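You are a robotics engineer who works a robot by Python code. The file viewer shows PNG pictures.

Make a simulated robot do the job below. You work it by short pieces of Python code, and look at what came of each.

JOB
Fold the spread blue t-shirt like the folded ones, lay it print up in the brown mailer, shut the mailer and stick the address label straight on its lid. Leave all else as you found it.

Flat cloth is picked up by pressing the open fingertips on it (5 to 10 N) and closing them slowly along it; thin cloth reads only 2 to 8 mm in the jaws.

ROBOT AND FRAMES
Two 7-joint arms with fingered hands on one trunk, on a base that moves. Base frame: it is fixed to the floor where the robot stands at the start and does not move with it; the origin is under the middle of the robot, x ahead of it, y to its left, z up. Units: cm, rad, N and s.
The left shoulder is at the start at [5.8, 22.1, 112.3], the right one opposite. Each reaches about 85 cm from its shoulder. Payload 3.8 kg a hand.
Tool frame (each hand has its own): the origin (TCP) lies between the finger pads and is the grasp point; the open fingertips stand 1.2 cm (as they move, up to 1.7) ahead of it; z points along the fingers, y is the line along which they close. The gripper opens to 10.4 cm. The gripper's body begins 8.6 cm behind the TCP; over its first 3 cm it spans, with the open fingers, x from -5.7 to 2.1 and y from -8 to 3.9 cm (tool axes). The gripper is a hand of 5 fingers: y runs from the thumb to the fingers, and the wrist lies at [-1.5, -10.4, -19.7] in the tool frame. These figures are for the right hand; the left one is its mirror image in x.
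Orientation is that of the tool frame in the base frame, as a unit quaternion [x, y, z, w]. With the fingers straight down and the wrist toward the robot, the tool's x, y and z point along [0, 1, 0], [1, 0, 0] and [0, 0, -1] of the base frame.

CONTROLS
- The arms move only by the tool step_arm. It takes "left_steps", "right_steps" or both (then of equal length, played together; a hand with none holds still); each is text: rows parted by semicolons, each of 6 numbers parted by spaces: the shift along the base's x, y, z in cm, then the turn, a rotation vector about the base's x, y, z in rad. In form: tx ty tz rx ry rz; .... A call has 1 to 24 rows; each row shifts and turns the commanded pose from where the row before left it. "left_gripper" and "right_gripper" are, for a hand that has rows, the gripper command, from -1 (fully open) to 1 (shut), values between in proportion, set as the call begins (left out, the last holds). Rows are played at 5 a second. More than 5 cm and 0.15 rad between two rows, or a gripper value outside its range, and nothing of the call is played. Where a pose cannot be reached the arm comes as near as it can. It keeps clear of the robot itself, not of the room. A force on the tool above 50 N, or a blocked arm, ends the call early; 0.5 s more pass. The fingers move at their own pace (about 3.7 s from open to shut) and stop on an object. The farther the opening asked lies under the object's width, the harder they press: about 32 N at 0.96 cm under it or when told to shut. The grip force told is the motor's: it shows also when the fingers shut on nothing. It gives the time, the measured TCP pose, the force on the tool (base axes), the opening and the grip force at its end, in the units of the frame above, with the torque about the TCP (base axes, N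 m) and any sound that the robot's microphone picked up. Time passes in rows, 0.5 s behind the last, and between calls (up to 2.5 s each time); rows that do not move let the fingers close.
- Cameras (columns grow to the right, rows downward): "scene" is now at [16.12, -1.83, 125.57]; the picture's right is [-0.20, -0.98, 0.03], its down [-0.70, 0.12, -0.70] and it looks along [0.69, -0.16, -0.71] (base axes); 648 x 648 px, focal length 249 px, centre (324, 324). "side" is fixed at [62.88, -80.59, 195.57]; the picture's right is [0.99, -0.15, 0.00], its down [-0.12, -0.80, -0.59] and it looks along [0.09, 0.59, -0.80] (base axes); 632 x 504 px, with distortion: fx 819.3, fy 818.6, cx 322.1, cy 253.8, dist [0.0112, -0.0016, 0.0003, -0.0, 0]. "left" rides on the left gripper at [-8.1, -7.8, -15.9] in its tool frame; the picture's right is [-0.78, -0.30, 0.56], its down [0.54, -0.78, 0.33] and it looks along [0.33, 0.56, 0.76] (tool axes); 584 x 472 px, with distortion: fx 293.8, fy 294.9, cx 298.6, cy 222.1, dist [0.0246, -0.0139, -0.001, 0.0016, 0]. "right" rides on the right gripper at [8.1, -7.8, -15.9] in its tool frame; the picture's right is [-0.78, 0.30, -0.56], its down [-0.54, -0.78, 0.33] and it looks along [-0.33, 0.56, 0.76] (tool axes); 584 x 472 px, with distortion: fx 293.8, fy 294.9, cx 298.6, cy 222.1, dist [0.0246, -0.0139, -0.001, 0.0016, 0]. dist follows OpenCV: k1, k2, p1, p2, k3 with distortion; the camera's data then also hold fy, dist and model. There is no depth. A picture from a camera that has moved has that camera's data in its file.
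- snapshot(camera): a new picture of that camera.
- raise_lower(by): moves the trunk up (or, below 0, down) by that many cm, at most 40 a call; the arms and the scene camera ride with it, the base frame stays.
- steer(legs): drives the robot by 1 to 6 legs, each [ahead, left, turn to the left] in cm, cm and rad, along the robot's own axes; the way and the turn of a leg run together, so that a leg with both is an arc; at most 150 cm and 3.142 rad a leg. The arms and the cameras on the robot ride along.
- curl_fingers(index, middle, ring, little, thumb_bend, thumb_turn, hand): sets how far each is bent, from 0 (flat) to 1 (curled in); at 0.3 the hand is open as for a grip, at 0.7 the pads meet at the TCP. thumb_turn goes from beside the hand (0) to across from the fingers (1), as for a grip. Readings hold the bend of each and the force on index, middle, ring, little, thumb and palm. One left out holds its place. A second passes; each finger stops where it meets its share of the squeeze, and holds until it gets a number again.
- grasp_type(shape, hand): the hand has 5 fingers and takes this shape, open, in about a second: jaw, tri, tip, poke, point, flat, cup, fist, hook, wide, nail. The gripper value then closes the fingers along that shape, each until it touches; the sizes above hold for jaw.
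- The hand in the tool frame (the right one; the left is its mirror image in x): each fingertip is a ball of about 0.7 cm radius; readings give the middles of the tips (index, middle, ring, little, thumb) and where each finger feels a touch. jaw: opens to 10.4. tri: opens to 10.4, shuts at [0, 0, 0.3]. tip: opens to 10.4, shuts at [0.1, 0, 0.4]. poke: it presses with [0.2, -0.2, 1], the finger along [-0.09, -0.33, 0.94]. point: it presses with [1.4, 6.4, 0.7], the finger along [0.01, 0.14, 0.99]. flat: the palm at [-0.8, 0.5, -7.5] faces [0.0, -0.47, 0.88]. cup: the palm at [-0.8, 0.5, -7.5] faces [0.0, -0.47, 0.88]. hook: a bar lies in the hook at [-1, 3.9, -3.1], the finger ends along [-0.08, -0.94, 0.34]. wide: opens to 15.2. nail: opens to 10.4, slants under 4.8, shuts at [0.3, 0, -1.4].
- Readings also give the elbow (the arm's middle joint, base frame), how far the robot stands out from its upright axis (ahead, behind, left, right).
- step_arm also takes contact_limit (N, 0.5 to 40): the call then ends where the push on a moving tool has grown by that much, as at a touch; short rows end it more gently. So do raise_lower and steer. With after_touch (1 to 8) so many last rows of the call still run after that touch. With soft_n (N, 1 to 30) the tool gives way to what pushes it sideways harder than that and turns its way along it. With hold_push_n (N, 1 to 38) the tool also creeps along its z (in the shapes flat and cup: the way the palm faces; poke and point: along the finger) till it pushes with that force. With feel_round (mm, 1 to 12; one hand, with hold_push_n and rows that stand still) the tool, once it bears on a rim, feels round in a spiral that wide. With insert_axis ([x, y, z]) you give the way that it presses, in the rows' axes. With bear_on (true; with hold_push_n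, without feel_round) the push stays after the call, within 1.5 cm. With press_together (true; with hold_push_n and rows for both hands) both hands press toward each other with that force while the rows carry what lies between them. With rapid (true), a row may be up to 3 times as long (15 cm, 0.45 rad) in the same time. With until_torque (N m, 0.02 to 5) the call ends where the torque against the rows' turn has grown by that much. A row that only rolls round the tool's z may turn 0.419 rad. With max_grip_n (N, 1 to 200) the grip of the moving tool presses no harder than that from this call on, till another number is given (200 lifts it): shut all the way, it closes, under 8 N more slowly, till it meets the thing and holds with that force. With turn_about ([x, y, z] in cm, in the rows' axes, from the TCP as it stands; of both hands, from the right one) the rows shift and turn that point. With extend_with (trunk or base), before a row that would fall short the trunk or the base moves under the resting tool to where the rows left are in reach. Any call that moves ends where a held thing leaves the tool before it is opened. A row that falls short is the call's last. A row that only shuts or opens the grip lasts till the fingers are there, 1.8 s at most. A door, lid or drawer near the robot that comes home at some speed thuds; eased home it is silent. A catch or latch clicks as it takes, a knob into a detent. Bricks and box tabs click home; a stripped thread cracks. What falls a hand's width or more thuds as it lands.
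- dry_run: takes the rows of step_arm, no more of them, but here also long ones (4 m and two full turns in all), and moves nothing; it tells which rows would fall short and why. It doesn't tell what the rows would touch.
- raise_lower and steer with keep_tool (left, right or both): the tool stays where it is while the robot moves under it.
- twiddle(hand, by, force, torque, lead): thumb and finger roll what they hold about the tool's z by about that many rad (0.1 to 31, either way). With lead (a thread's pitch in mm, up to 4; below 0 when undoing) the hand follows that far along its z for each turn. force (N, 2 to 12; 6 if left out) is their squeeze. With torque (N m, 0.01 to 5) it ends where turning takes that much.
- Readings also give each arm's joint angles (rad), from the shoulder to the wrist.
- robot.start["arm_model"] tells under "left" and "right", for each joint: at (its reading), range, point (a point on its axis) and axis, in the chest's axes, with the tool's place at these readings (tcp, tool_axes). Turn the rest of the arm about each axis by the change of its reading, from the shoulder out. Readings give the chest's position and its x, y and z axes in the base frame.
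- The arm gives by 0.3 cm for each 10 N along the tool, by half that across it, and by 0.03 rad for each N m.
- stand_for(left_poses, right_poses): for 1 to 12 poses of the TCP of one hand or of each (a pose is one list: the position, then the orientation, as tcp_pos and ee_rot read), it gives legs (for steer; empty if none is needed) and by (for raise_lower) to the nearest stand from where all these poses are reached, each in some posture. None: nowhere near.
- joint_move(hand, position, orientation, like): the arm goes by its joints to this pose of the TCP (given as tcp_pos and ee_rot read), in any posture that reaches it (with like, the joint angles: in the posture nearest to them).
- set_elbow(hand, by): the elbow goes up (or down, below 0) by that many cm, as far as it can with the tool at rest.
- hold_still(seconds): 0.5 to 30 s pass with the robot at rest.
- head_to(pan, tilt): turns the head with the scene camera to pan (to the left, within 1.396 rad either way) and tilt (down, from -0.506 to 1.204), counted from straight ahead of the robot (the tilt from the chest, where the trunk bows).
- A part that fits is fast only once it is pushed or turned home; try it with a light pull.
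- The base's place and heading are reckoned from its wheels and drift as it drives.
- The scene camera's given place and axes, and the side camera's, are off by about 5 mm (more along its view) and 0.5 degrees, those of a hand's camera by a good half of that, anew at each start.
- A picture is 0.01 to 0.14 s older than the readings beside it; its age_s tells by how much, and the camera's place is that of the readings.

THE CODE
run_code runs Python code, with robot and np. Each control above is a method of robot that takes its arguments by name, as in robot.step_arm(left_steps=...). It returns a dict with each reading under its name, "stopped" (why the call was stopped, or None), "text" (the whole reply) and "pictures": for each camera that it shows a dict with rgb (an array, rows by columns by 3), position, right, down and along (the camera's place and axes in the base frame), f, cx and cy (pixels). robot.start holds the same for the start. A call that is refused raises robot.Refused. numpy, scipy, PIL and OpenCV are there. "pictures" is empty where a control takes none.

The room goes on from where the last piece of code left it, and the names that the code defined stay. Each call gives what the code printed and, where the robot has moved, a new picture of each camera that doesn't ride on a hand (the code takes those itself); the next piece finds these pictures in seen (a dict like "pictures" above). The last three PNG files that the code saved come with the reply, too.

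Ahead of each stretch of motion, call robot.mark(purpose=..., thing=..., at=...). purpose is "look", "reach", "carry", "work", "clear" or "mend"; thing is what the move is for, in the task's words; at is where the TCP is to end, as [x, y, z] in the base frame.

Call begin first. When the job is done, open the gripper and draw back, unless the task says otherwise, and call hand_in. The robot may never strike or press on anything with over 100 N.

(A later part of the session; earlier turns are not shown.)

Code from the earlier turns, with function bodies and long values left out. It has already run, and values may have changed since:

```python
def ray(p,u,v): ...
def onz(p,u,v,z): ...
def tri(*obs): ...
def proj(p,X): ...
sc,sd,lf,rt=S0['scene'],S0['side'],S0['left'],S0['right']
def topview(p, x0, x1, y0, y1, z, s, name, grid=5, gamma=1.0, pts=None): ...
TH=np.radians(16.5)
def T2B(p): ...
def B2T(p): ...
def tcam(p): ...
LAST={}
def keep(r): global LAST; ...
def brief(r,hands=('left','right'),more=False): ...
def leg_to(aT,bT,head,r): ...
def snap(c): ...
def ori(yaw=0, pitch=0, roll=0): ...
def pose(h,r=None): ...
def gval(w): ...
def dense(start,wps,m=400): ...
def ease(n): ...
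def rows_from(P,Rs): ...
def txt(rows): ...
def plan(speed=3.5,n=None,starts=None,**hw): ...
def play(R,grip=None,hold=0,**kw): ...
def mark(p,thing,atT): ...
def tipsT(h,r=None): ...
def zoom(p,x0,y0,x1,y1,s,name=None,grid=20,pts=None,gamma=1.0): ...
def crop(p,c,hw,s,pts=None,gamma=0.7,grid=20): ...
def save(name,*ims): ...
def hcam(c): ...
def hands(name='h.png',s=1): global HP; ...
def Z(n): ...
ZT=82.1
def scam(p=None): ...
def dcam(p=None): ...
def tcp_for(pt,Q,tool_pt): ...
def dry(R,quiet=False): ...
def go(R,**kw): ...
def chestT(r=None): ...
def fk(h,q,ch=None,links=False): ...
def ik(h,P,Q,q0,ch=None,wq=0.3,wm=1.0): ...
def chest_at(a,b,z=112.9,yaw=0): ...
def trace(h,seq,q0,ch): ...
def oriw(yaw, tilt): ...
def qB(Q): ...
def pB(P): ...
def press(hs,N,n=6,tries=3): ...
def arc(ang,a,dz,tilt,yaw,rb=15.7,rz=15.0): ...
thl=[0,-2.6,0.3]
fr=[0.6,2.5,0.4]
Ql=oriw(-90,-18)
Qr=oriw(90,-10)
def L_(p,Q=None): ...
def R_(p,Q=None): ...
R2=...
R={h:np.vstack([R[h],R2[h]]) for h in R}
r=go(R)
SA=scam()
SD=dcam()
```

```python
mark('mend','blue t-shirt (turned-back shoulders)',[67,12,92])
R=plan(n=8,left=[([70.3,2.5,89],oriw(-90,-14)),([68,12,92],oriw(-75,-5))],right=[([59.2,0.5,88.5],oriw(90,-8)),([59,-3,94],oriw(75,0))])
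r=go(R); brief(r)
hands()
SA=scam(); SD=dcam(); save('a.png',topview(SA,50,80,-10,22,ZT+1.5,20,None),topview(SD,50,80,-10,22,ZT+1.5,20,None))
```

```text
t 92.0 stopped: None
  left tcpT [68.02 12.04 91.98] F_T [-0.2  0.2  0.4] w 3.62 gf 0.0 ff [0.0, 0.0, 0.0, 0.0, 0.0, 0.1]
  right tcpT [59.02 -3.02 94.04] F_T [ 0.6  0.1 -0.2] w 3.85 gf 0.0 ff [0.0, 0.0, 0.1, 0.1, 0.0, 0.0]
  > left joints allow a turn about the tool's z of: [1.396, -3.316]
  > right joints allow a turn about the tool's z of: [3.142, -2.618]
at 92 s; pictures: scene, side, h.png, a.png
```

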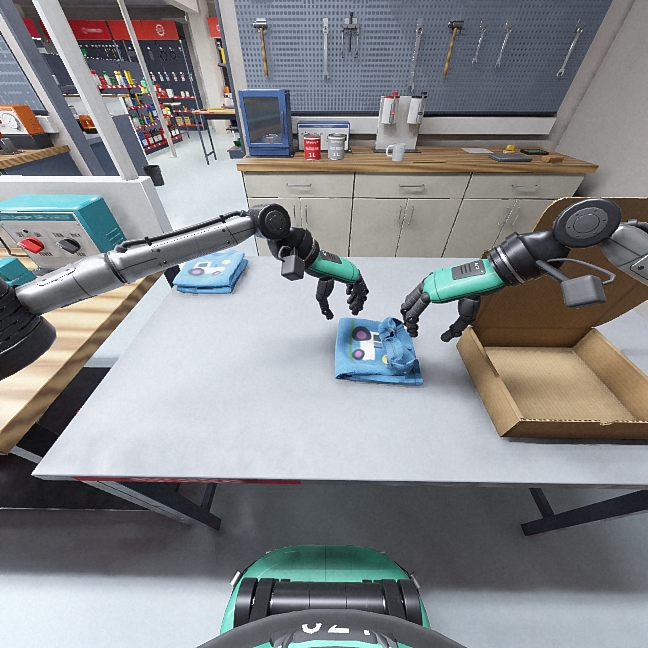

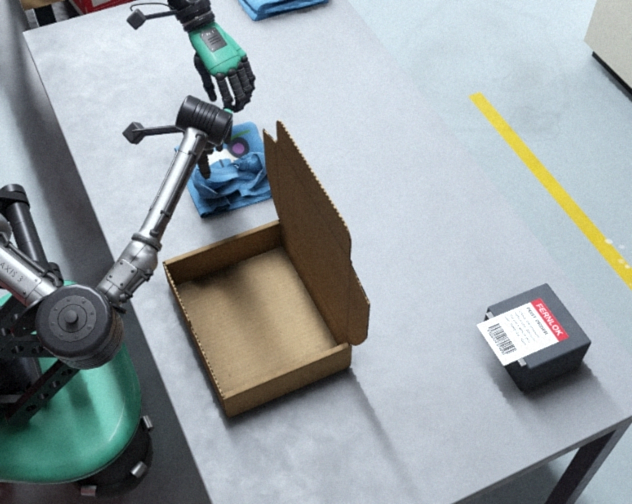

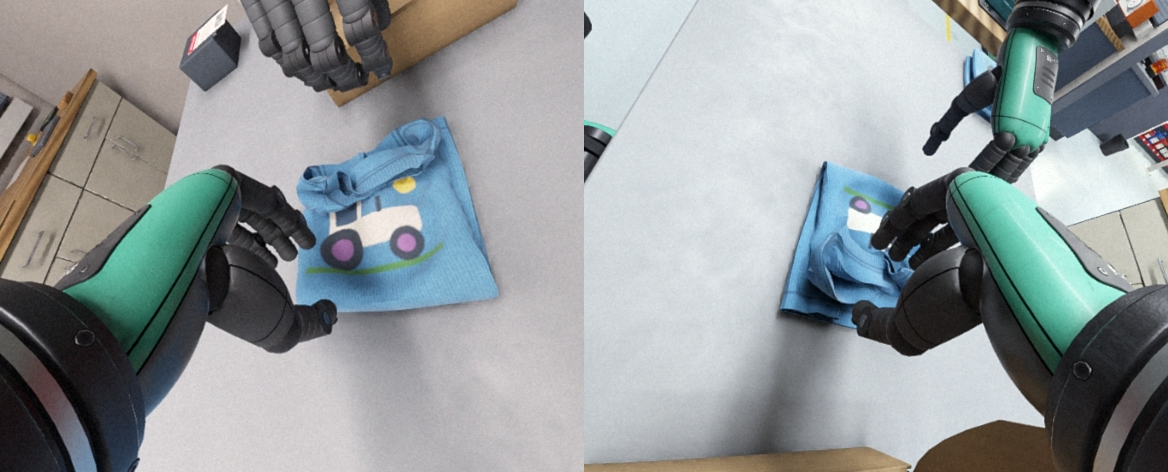

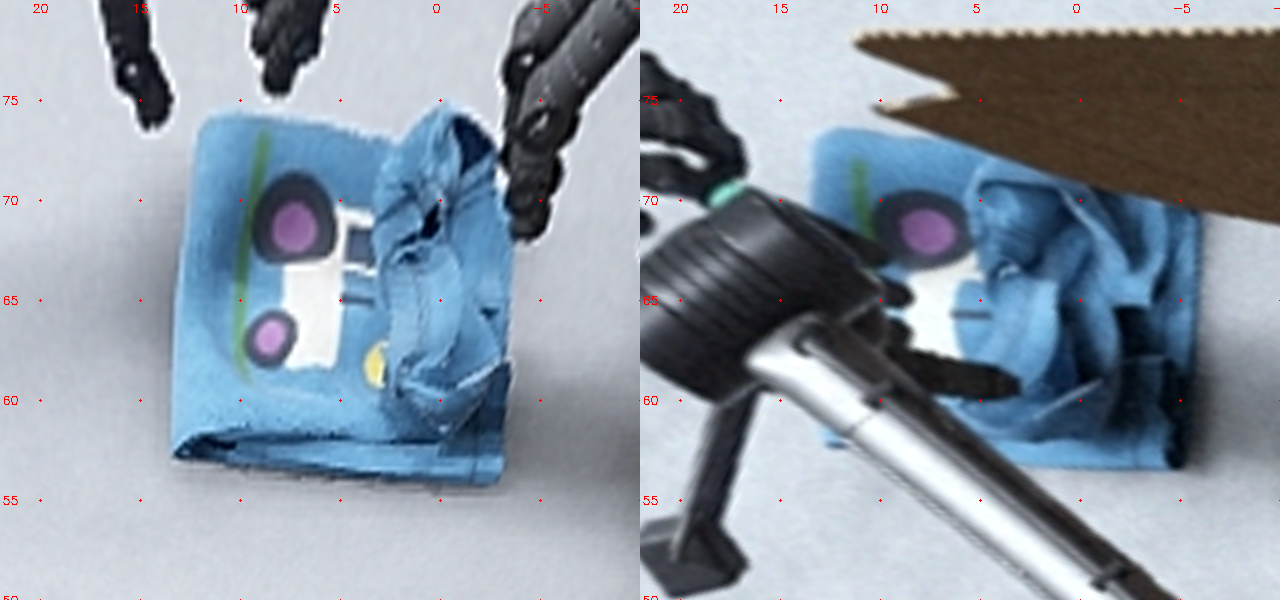

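```python
save('a.png',zoom(HP['left'],280,100,480,240,6,None,gamma=1.1))
save('b.png',zoom(HP['right'],180,200,340,340,6,None,gamma=0.9))
save('c.png',crop(SA,[65,2,84],40,8,None,gamma=1.1,grid=10),crop(SD,[65,2,84],40,8,None,gamma=0.9,grid=10))
```

```text
at 92 s; pictures: a.png, b.png, c.png
```

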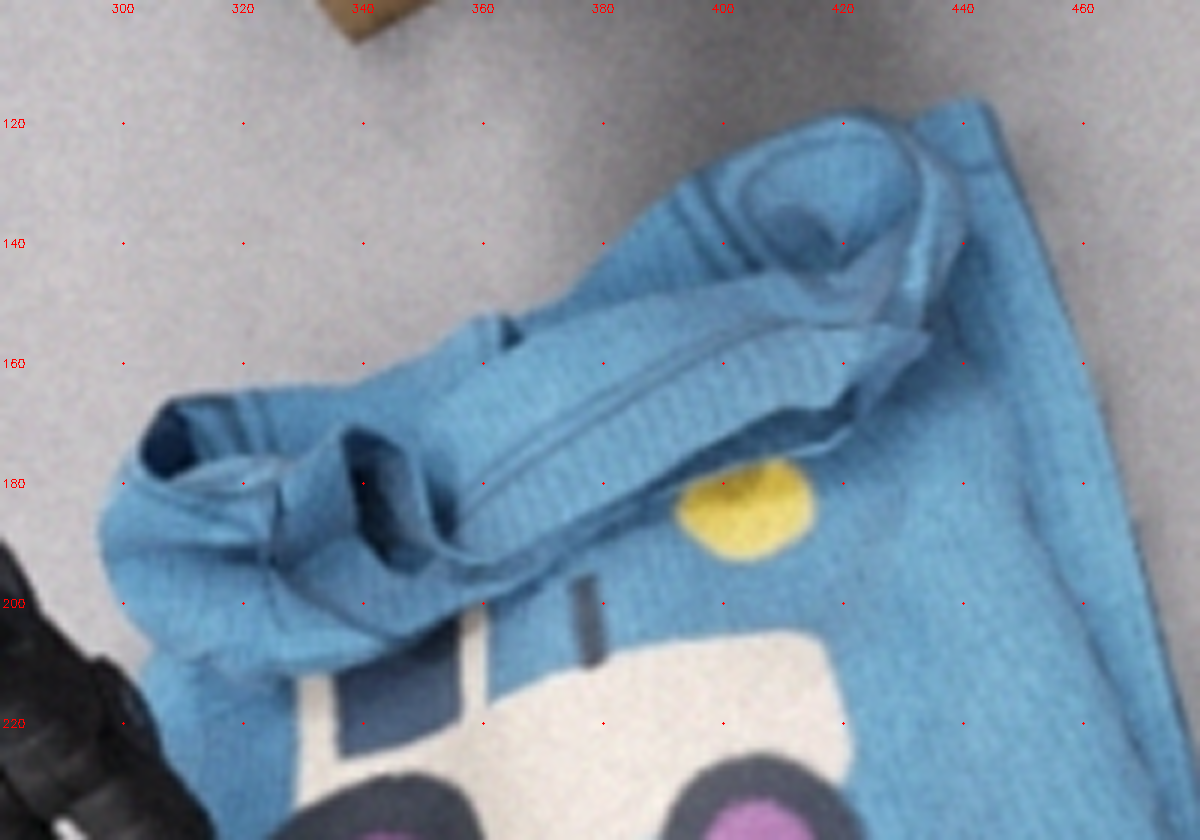

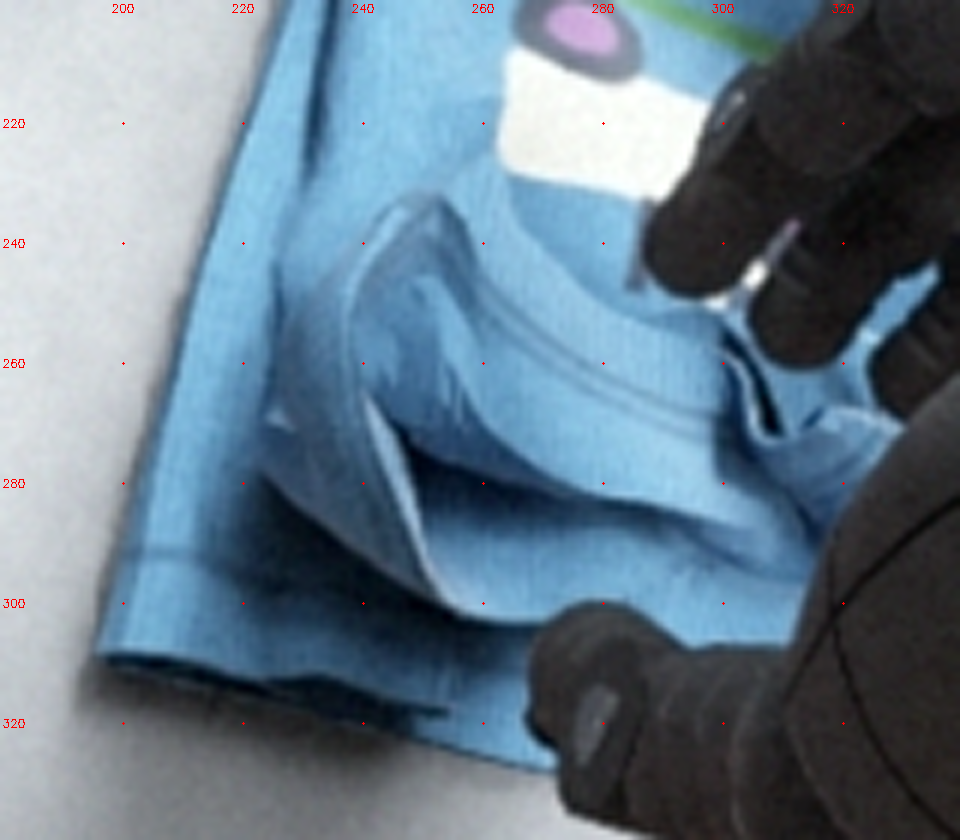

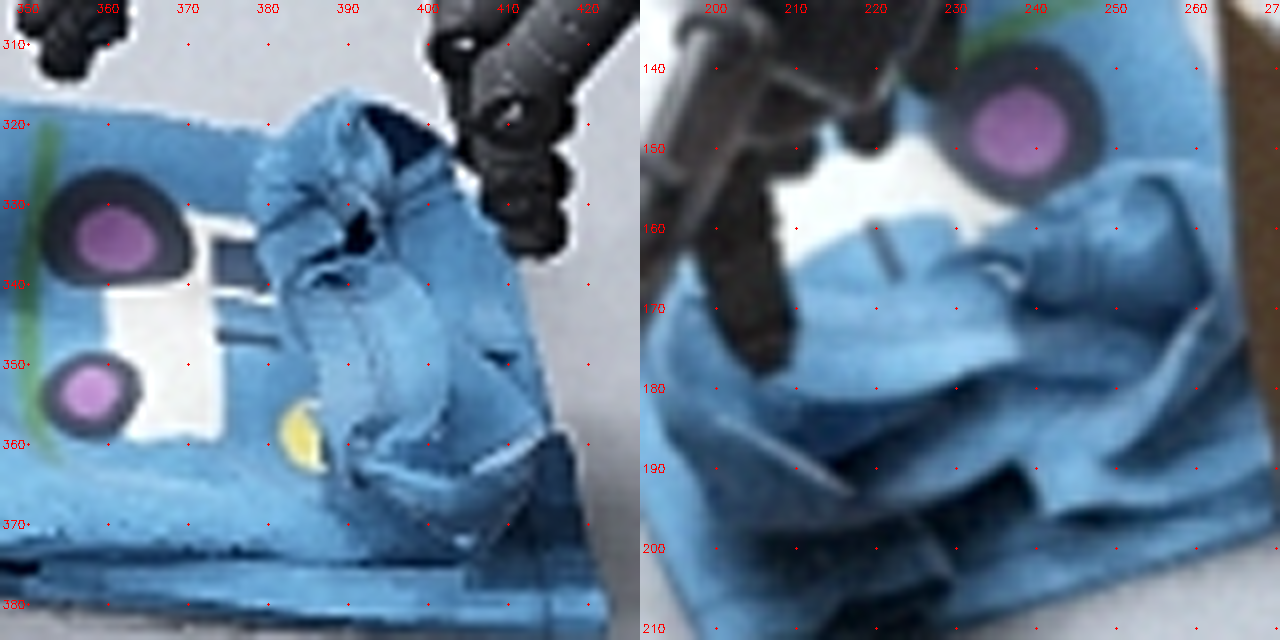

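```python
save('a.png',topview(HP['left'],50,80,-8,20,83.3,24,None,grid=2,pts=tipsT('left')))
save('b.png',topview(SA,42,72,-46,-10,88.1,18,None,grid=2,gamma=0.7),topview(SD,42,72,-46,-10,88.1,18,None,grid=2,gamma=0.7))
print(tri((tcam(sc),282,334),(tcam(sd),163,262)),tri((tcam(sc),388,298),(tcam(sd),224,398)),tri((tcam(sc),253,280),(tcam(sd),279,220)),tri((tcam(sc),342,257),(tcam(sd),350,343)))
```

```text
(array([ 46.66, -15.41,  90.15]), [0.01, 0.01]) (array([ 47.  , -41.44,  89.56]), [0.01, 0.01]) (array([ 66.56, -15.5 ,  90.05]), [0.24, 0.24]) (array([ 67.13, -41.02,  89.64]), [0.06, 0.06])
at 92 s; pictures: a.png, b.png
```

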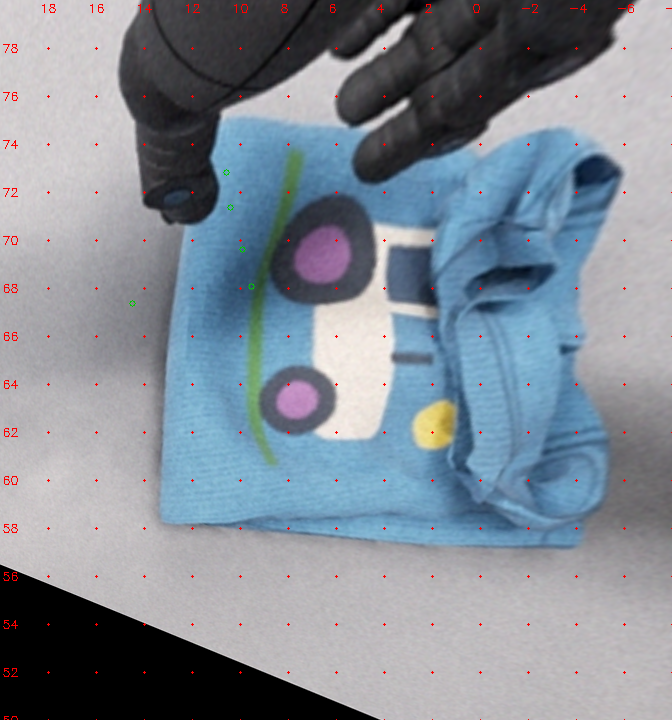

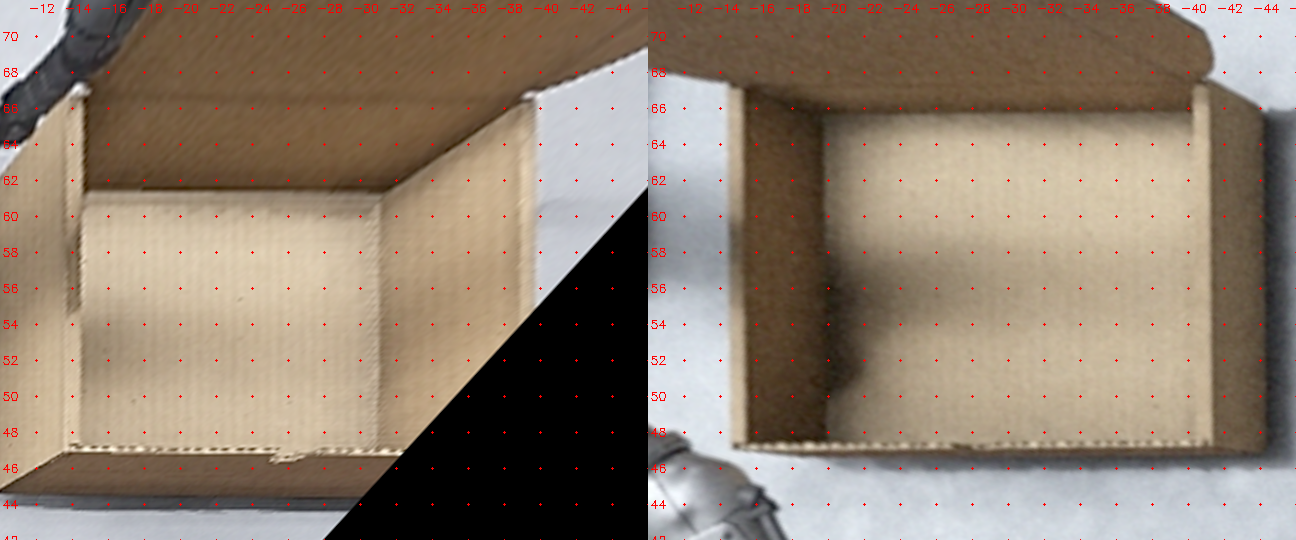

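```python
def tilted(yaw,t):  # yaw about z, tilt about the hand's own x (t>0: thumb side lower)
    return ori(yaw,-t)
Qg=tilted(-95,10)
mark('reach','folded blue t-shirt',tcp_for([66.4,13.8,83.7],Qg,[0,-2.8,0.3]))
R=plan(n=10,left=[(tcp_for([66.5,14.0,88],Qg,[0,-2.8,0.3]),Qg),(tcp_for([66.4,13.8,84.2],Qg,[0,-2.8,0.3]),Qg)],right=[([54,-9,98],ori(50)),([49,-16,100],ori(25))])
r=go(R,grip={'left':gval(4.0)}); brief(r,more=True)
hands()
save('a.png',topview(HP['left'],54,80,-4,20,83.2,24,None,grid=2,pts=tipsT('left')))
```

```text
t 94.5 stopped: None
  left tcpT [66.22 11.13 85.02] F_T [-0.   0.3  0.7] w 3.8 gf 0.1 ff [0.1, 0.0, 0.1, 0.0, 0.0, 0.1]
     tips [[-0.58, 2.67, 0.35], [1.18, 2.68, 0.4], [2.82, 2.76, 0.14], [4.33, 2.91, -1.22], [-0.09, -2.72, 0.27]] q [1.412, 0.487, -1.37, 1.381, 1.941, -1.021, -0.99] elbowT [ 45.  48. 104.]
  right tcpT [ 49.02 -15.98 100.02] F_T [ 0.5  0.2 -0.3] w 3.85 gf 0.0 ff [0.1, 0.0, 0.0, 0.0, 0.2, 0.0]
     tips [[0.63, 2.63, 0.37], [-0.98, 2.48, 0.45], [-2.78, 2.53, 0.02], [-4.27, 2.69, -1.16], [-0.02, -2.58, 0.32]] q [1.208, 2.114, -0.843, 2.485, 1.911, -0.867, 0.037] elbowT [ 10. -34. 121.]
  > left joints allow a turn about the tool's z of: [1.396, -3.84]
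  > right joints allow a turn about the tool's z of: [0.0, -2.094]
at 94 s; pictures: scene, side, h.png, a.png
```

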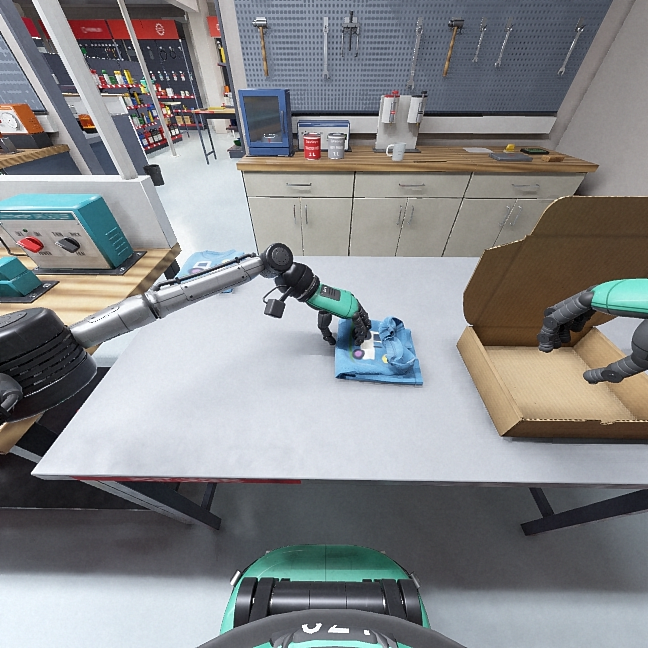

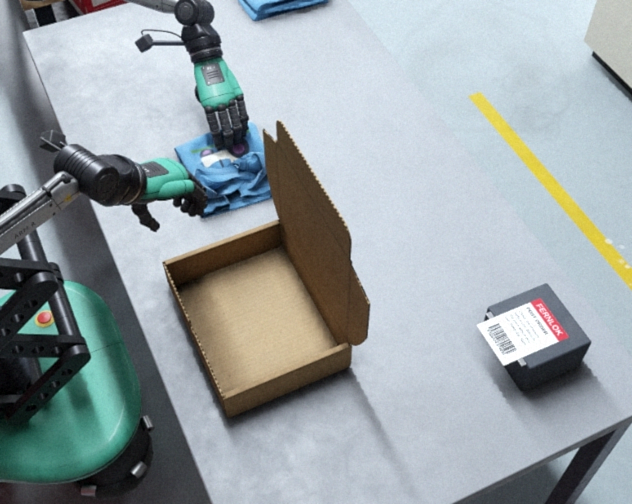

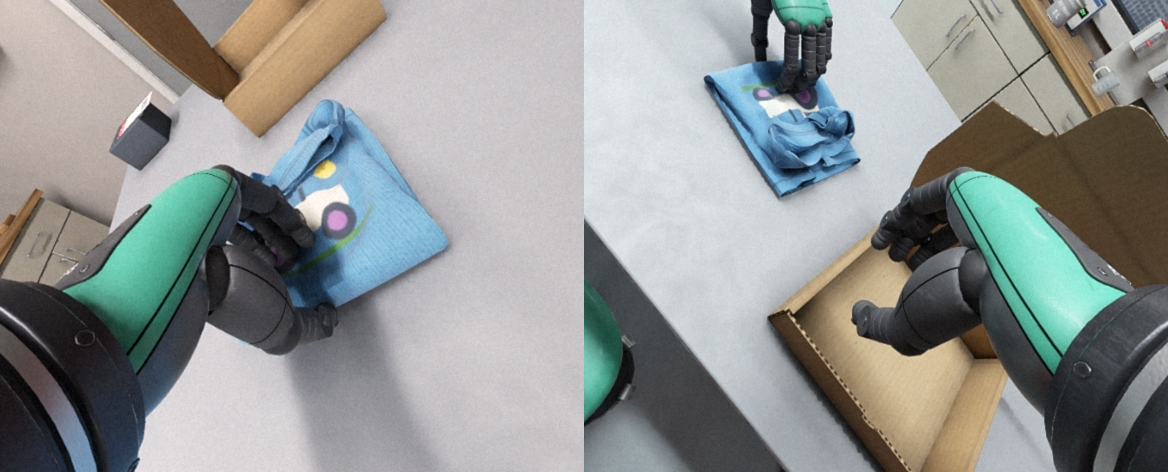

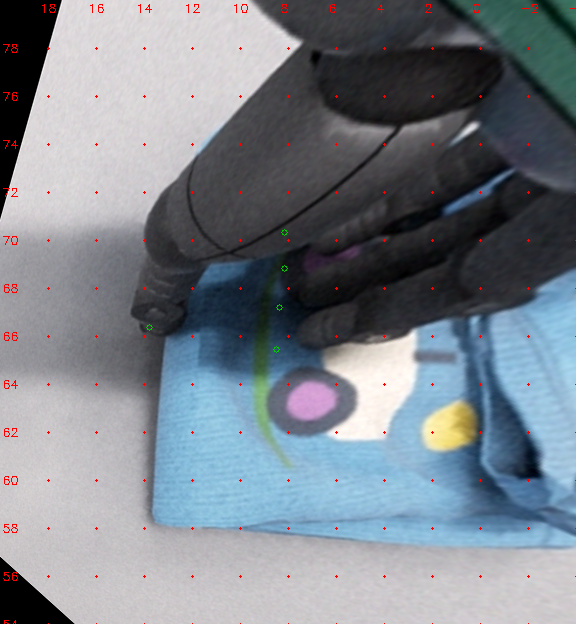

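```python
mark('work','folded blue t-shirt (pinch the folded edge)',[66.2,9.8,83.6])
d=T2B([0,0.2,-0.25])
r=keep(robot.step_arm(left_steps=txt([list(d)+[0,0,0]]*2+[[0]*6]*5),hold_push_n=8)); brief(r,['left'])
if r['left_contact_force'][2]<6: assert press(['left'],8,4)
hands(None); im0=crop(HP['left'],pose('left')[0],80,4,tipsT('left'),gamma=0.8); print(tipsT('left').round(2))
d=T2B([0,-0.15,0])
r=keep(robot.step_arm(left_steps=txt([list(d)+[0,0,0]]*10+[[0]*6]*2),hold_push_n=8,left_gripper=1)); brief(r,['left'],True)
hands(); im1=crop(HP['left'],pose('left')[0],80,4,None,gamma=0.8)
save('b.png',im0,im1)
```

```text
t 96.4 stopped: None
  left tcpT [66.23 11.3  83.65] F_T [-1.3  1.6  8.4] w 4.05 gf 0.0 ff [0.0, 0.1, 0.1, 0.0, 6.9, 0.0]
  > left_mean force: [-0.66, 0.77, 6.33]
  > left_touch: [-, -, -, -, [-0.41, -3.12, 1.2]]
  > right_mean force: [0.49, 0.22, -0.06]
  > left joints allow a turn about the tool's z of: [1.396, -3.84]
[[65.43  8.66 83.76]
 [67.18  8.5  83.71]
 [68.81  8.33 83.98]
 [70.33  8.3  85.35]
 [66.36 13.98 82.86]]
t 99.0 stopped: None
  left tcpT [66.2   9.84 83.53] F_T [-0.4  2.   7.8] w 0.0 gf 32.7 ff [0.0, 0.0, 0.1, 0.0, 0.0, 0.0]
     tips [[-0.54, 0.39, 0.44], [1.09, 0.45, 0.25], [2.68, 0.03, 0.0], [4.25, 0.19, -1.22], [0.13, -0.81, 0.21]] q [1.386, 0.449, -1.372, 1.351, 1.911, -0.995, -0.993] elbowT [ 46.  47. 103.]
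  > left_mean force: [-1.01, 1.57, 7.56]
  > right_mean force: [0.44, 0.21, -0.03]
  > left joints allow a turn about the tool's z of: [1.222, -3.84]
at 99 s; pictures: scene, side, h.png, b.png
```

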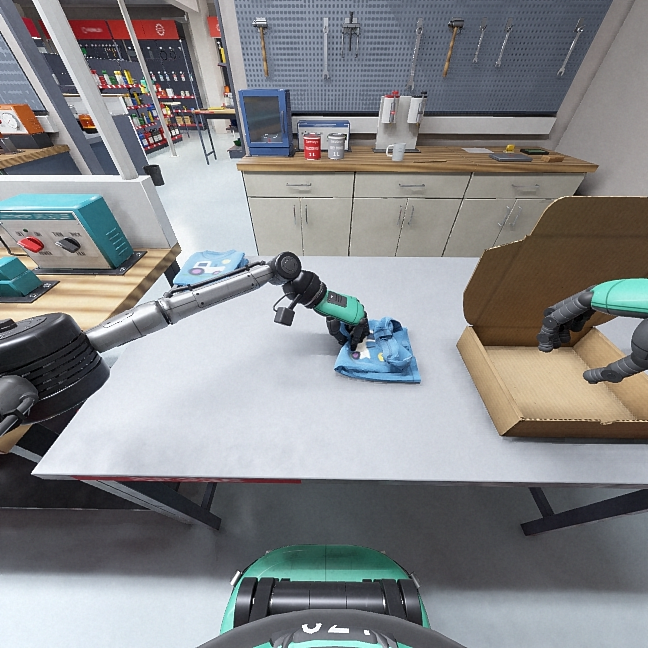

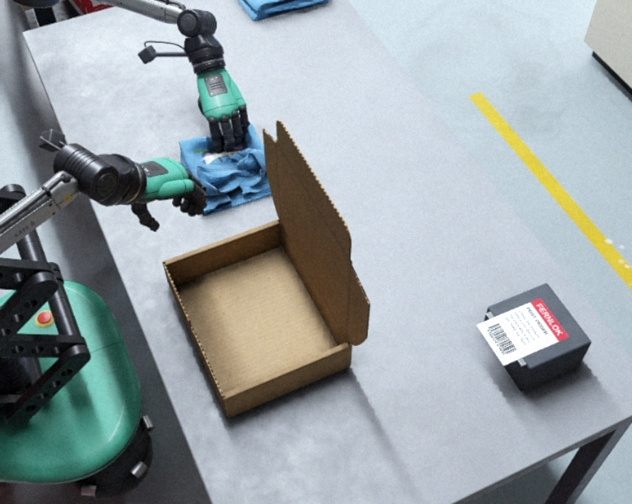

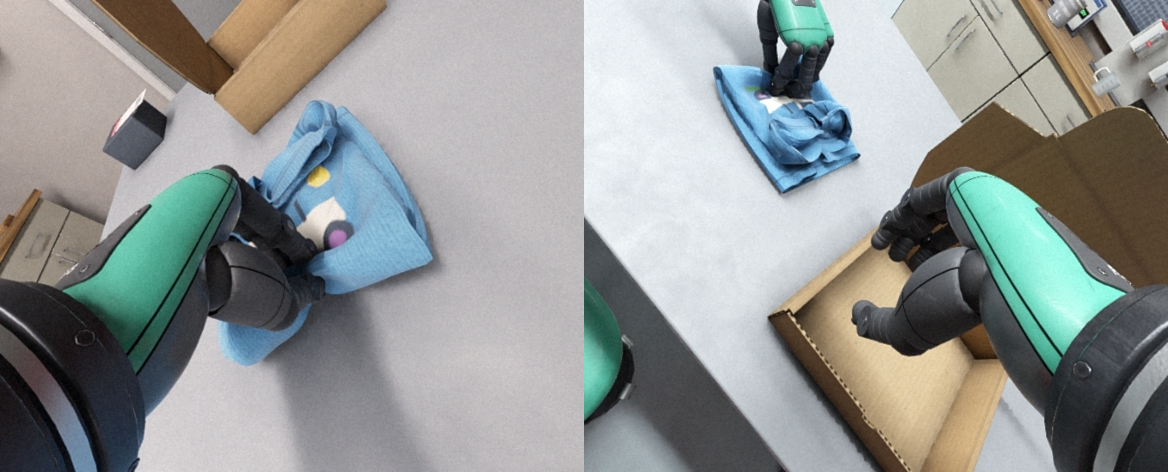

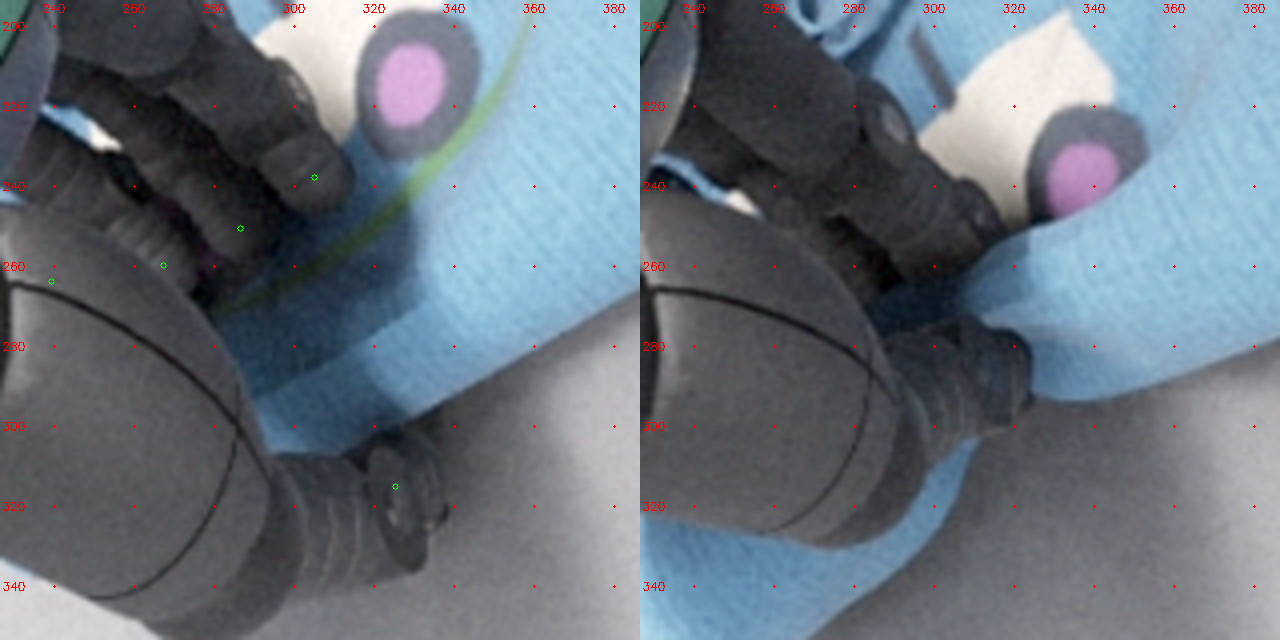

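```python
mark('carry','folded blue t-shirt',[58,3,106])
R=plan(n=14,left=[([66,8.8,88],tilted(-95,8)),([65.3,5.5,95],tilted(-93,5)),([63.5,3,102],tilted(-91,3)),([58,3,107],tilted(-90,3))])
r=go(R,hold=2); brief(r,['left'],True)
hands()
SA=scam(); SD=dcam()
save('a.png',crop(SA,[58,2,98],75,4,None,gamma=1),crop(SD,[58,2,98],75,4,None,gamma=1))
```

```text
t 102.5 stopped: None
  left tcpT [ 58.03   2.91 106.62] F_T [-0.1  0.3  0. ] w 0.0 gf 32.5 ff [0.0, 0.0, 0.1, 0.0, 0.1, 0.0]
     tips [[-0.54, 0.39, 0.44], [1.09, 0.45, 0.25], [2.68, 0.03, 0.0], [4.25, 0.19, -1.22], [0.01, -0.71, 0.14]] q [1.854, 0.333, -1.316, 1.585, 1.897, -1.196, -0.312] elbowT [ 48.  43. 116.]
  > left_mean force: [-0.28, 0.11, 0.13]
  > right_mean force: [0.29, 0.01, 0.01]
  > left joints allow a turn about the tool's z of: [1.396, -2.967]
at 103 s; pictures: scene, side, h.png, a.png
```

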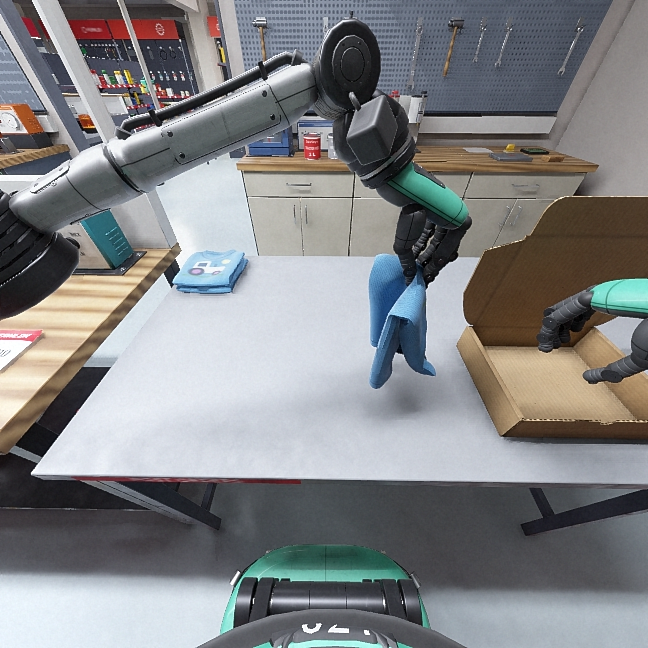

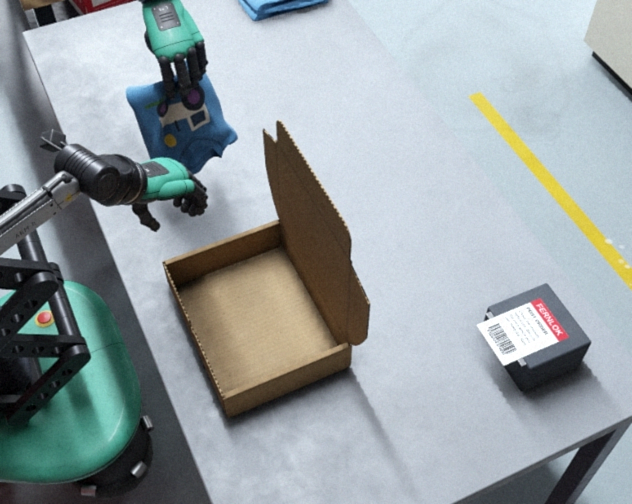

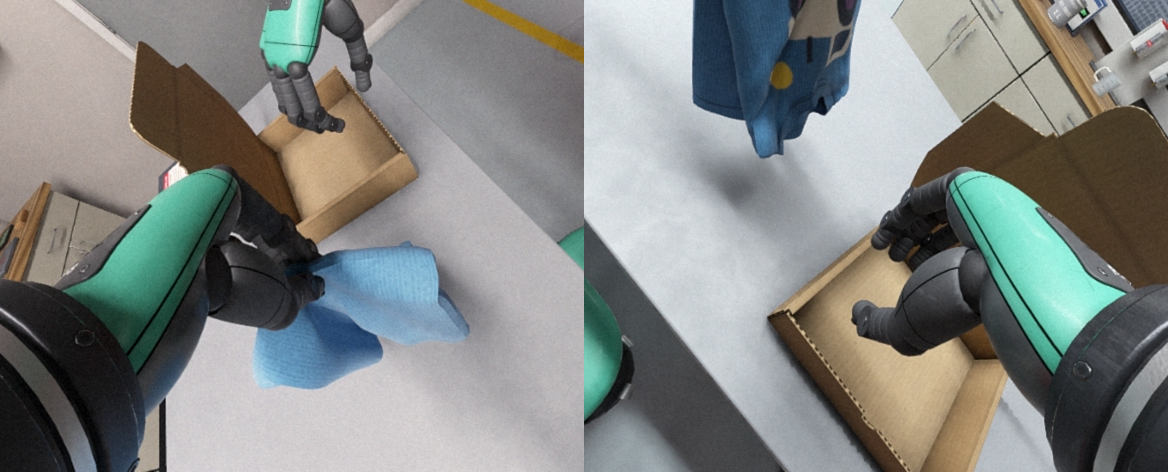

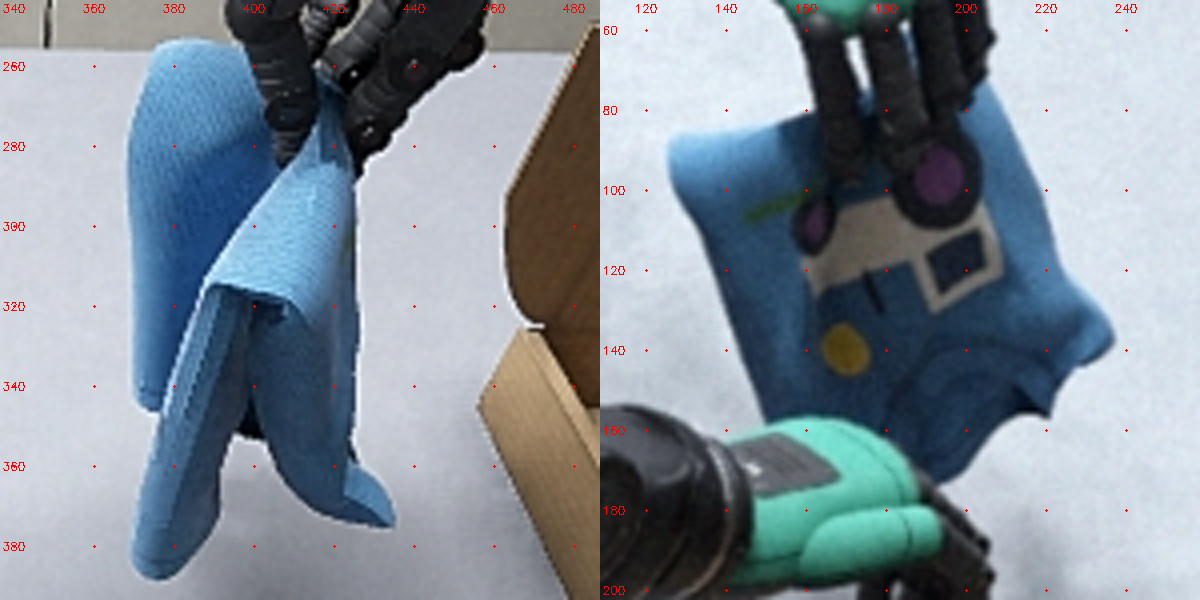

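```python
save('a.png',zoom(HP['right'],90,0,290,180,4,None,gamma=0.8),zoom(HP['left'],290,230,490,410,4,None,gamma=1))
print('collar near',tri((SA,435,375),(HP['right'],182,156)))
print('collar near2',tri((SA,435,375),(HP['right'],196,153)))
print('hem near',tri((SA,373,386),(HP['right'],110,104),(HP['left'],468,335)))
print('hem far',tri((SA,374,345),(HP['left'],382,352)))
print('fold near',tri((SA,389,315),(HP['left'],438,305)))
print('shoulder far',tri((SD,237,137),(HP['right'],265,92)))
print('neck far',tri((SD,221,156),(HP['right'],240,115)))
```

```text
collar near (array([53.25, -2.33, 90.27]), [0.04, 0.04])
collar near2 (array([54.17, -2.61, 90.  ]), [0.57, 0.57])
hem near (array([53.09,  7.02, 86.18]), [0.57, 0.69, 0.13])
hem far (array([61.95,  5.66, 87.55]), [0.21, 0.21])
fold near (array([ 52.19,   7.59, 104.2 ]), [0.17, 0.17])
shoulder far (array([66.37,  0.83, 92.69]), [0.66, 0.66])
neck far (array([6.285e+01, 1.000e-02, 9.053e+01]), [0.54, 0.54])
at 103 s; pictures: a.png
```

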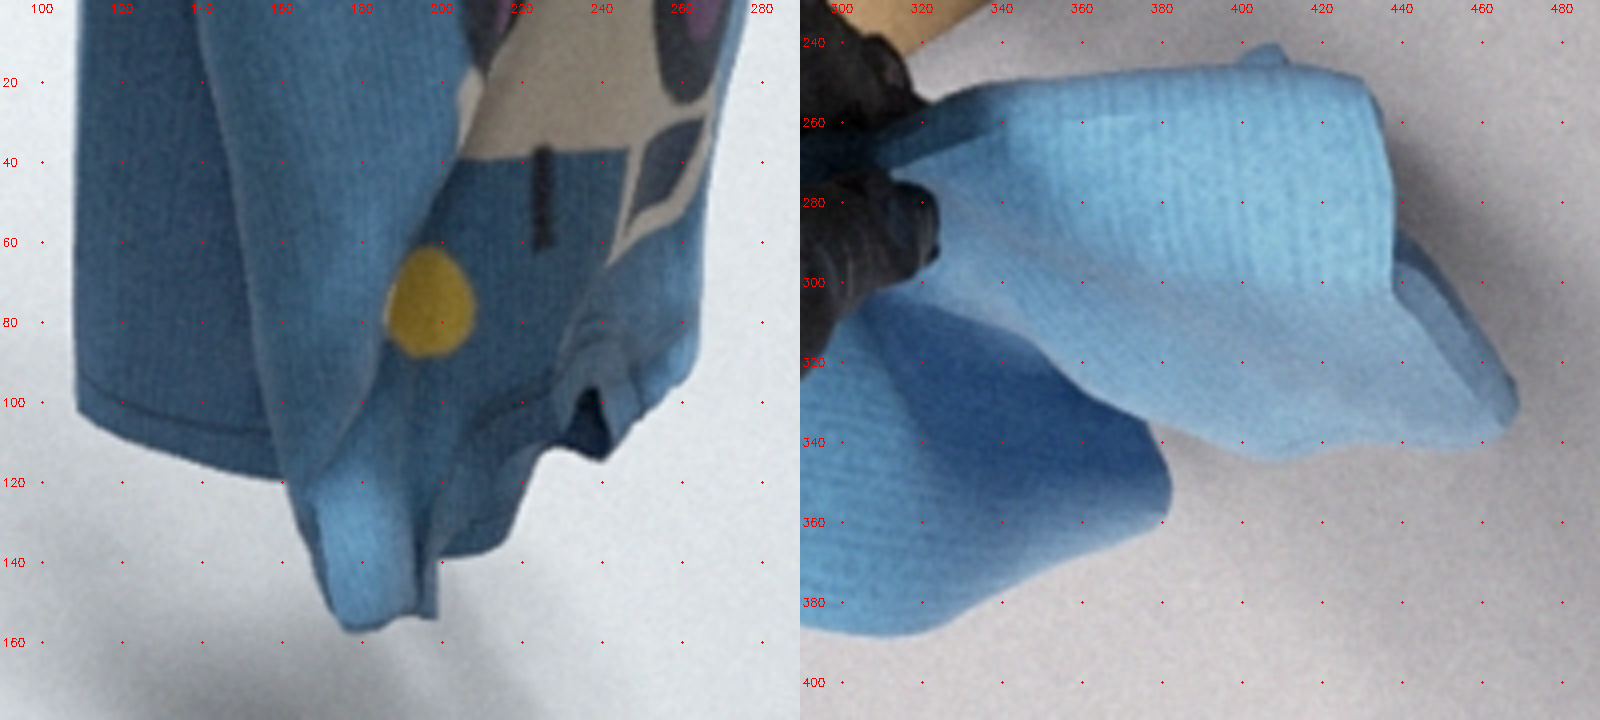

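```python
mark('carry','folded blue t-shirt',[55.5,-45,110.7])
R=plan(n=6,left=[([55.5,-3.5,110.7],tilted(-90,5))],right=[([50,-23,101],ori(20))])
r=go(R); brief(r)
r=keep(robot.steer(legs=[leg_to(13.5,-27,TH,LAST)])); brief(r,more=True); print(r['robot x, y, heading'])
hands()
SA=scam(); SD=dcam()
save('a.png',topview(SA,42,72,-50,-10,88.1,16,None,grid=2,gamma=0.7),topview(HP['left'],42,72,-50,-10,88.3,16,None,grid=2,gamma=0.7))
```

```text
t 104.7 stopped: None
  left tcpT [ 55.45  -3.42 110.69] F_T [ 0.   0.4 -0.1] w 0.0 gf 31.7 ff [0.0, 0.1, 0.0, 0.0, 0.1, 0.1]
  right tcpT [ 49.99 -22.98 101.03] F_T [ 0.4 -0.1  0. ] w 3.85 gf 0.1 ff [0.0, 0.0, 0.0, 0.0, 0.0, 0.0]
  > left joints allow a turn about the tool's z of: [1.222, -2.443]
  > right joints allow a turn about the tool's z of: [2.967, -1.92]
t 107.8 stopped: None
  left tcpT [ 55.41 -44.46 110.71] F_T [-0.1  0.1  0.1] w 0.0 gf 32.0 ff [0.0, 0.1, 0.0, 0.0, 0.0, 0.1]
     tips [[-0.66, 0.47, 0.53], [1.09, 0.45, 0.25], [2.68, 0.03, 0.0], [4.25, 0.19, -1.22], [0.01, -0.71, 0.14]] q [1.943, 0.162, -1.299, 1.484, 1.895, -1.171, -0.195] elbowT [ 48.  -3. 119.]
  right tcpT [ 49.89 -64.08 101.06] F_T [ 0.2  0.3 -0.2] w 3.85 gf 0.1 ff [0.1, 0.0, 0.1, 0.1, 0.1, 0.0]
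     tips [[0.63, 2.63, 0.37], [-0.98, 2.48, 0.45], [-2.78, 2.53, 0.02], [-4.27, 2.69, -1.16], [-0.02, -2.58, 0.32]] q [1.246, 2.159, -0.925, 2.32, 1.997, -0.906, -0.127] elbowT [  8. -74. 120.]
[21.12, -21.6, 0.293]
at 108 s; pictures: scene, side, h.png, a.png
```

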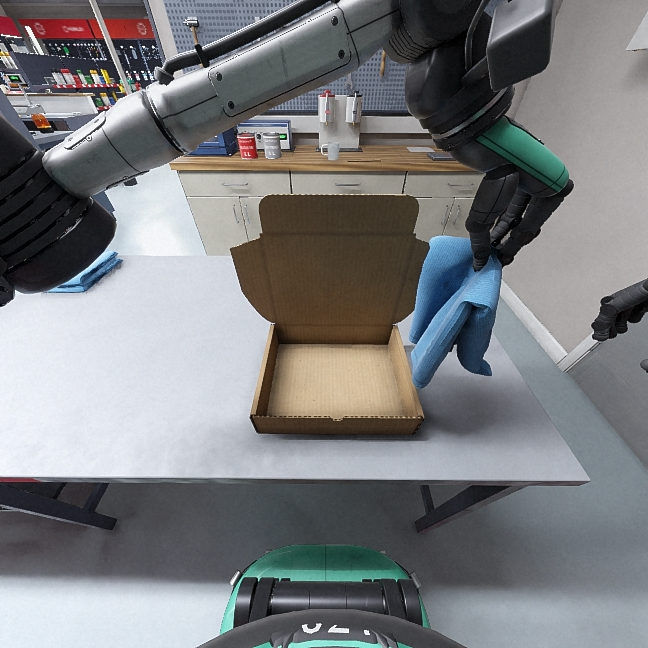

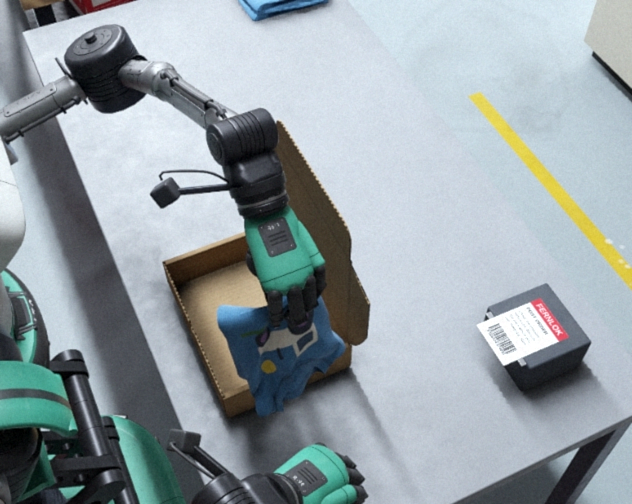

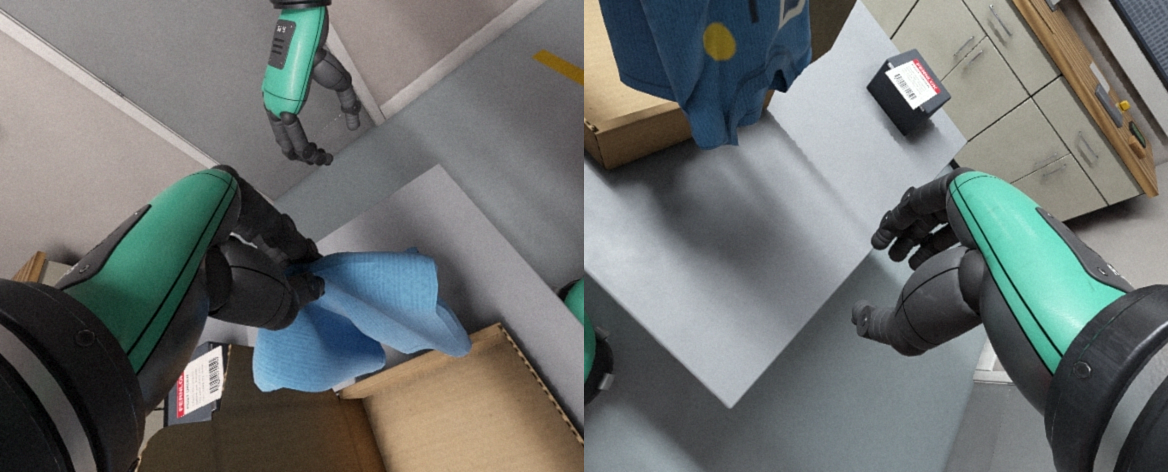

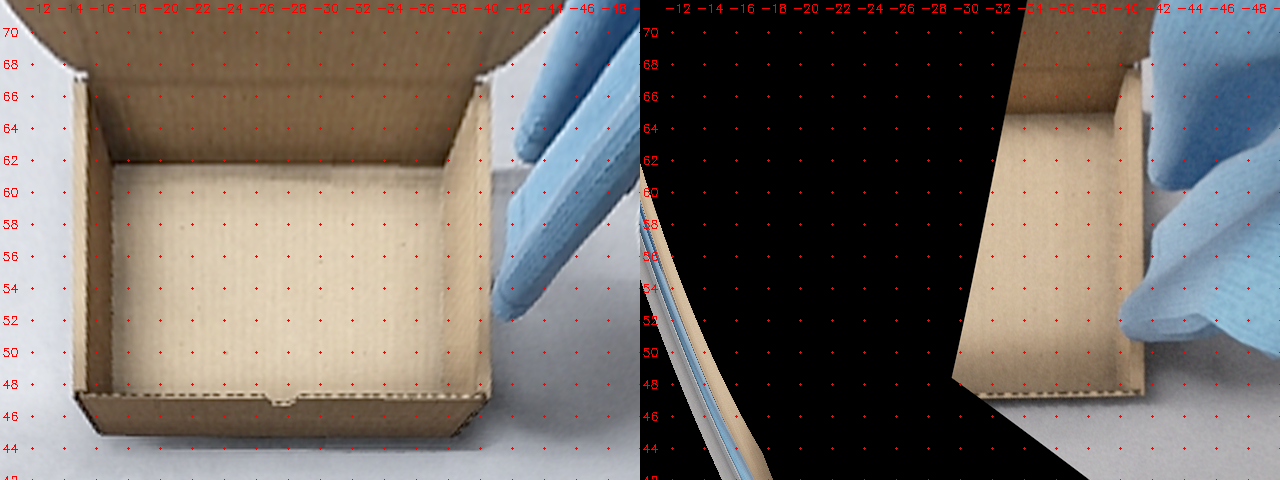

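```python
mark('carry','folded blue t-shirt (into the mailer)',[57.3,-22,85.5])
R=plan(n=16,left=[([56.6,-47.3,108.8],tilted(-90,5)),([57.2,-46.5,105.4],tilted(-90,6)),([57.3,-41,104.2],tilted(-90,8)),([57.3,-34.4,102.3],tilted(-90,11)),([57.3,-29.3,98],tilted(-90,13)),([57.3,-26.5,93.6],tilted(-90,13))])
r=go(R); brief(r,['left'])
hands()
SA=scam(); SD=dcam()
save('a.png',crop(SA,[57,-30,88],100,3,None,gamma=0.9),crop(SD,[57,-30,88],100,3,None,gamma=0.9))
```

```text
t 111.9 stopped: None
  left tcpT [ 57.27 -26.6   93.59] F_T [-0.3  0.2  0.3] w 0.0 gf 31.9 ff [0.0, 0.0, 0.0, 0.0, 0.0, 0.0]
  > left joints allow a turn about the tool's z of: [2.618, -3.142]
at 112 s; pictures: scene, side, h.png, a.png
```

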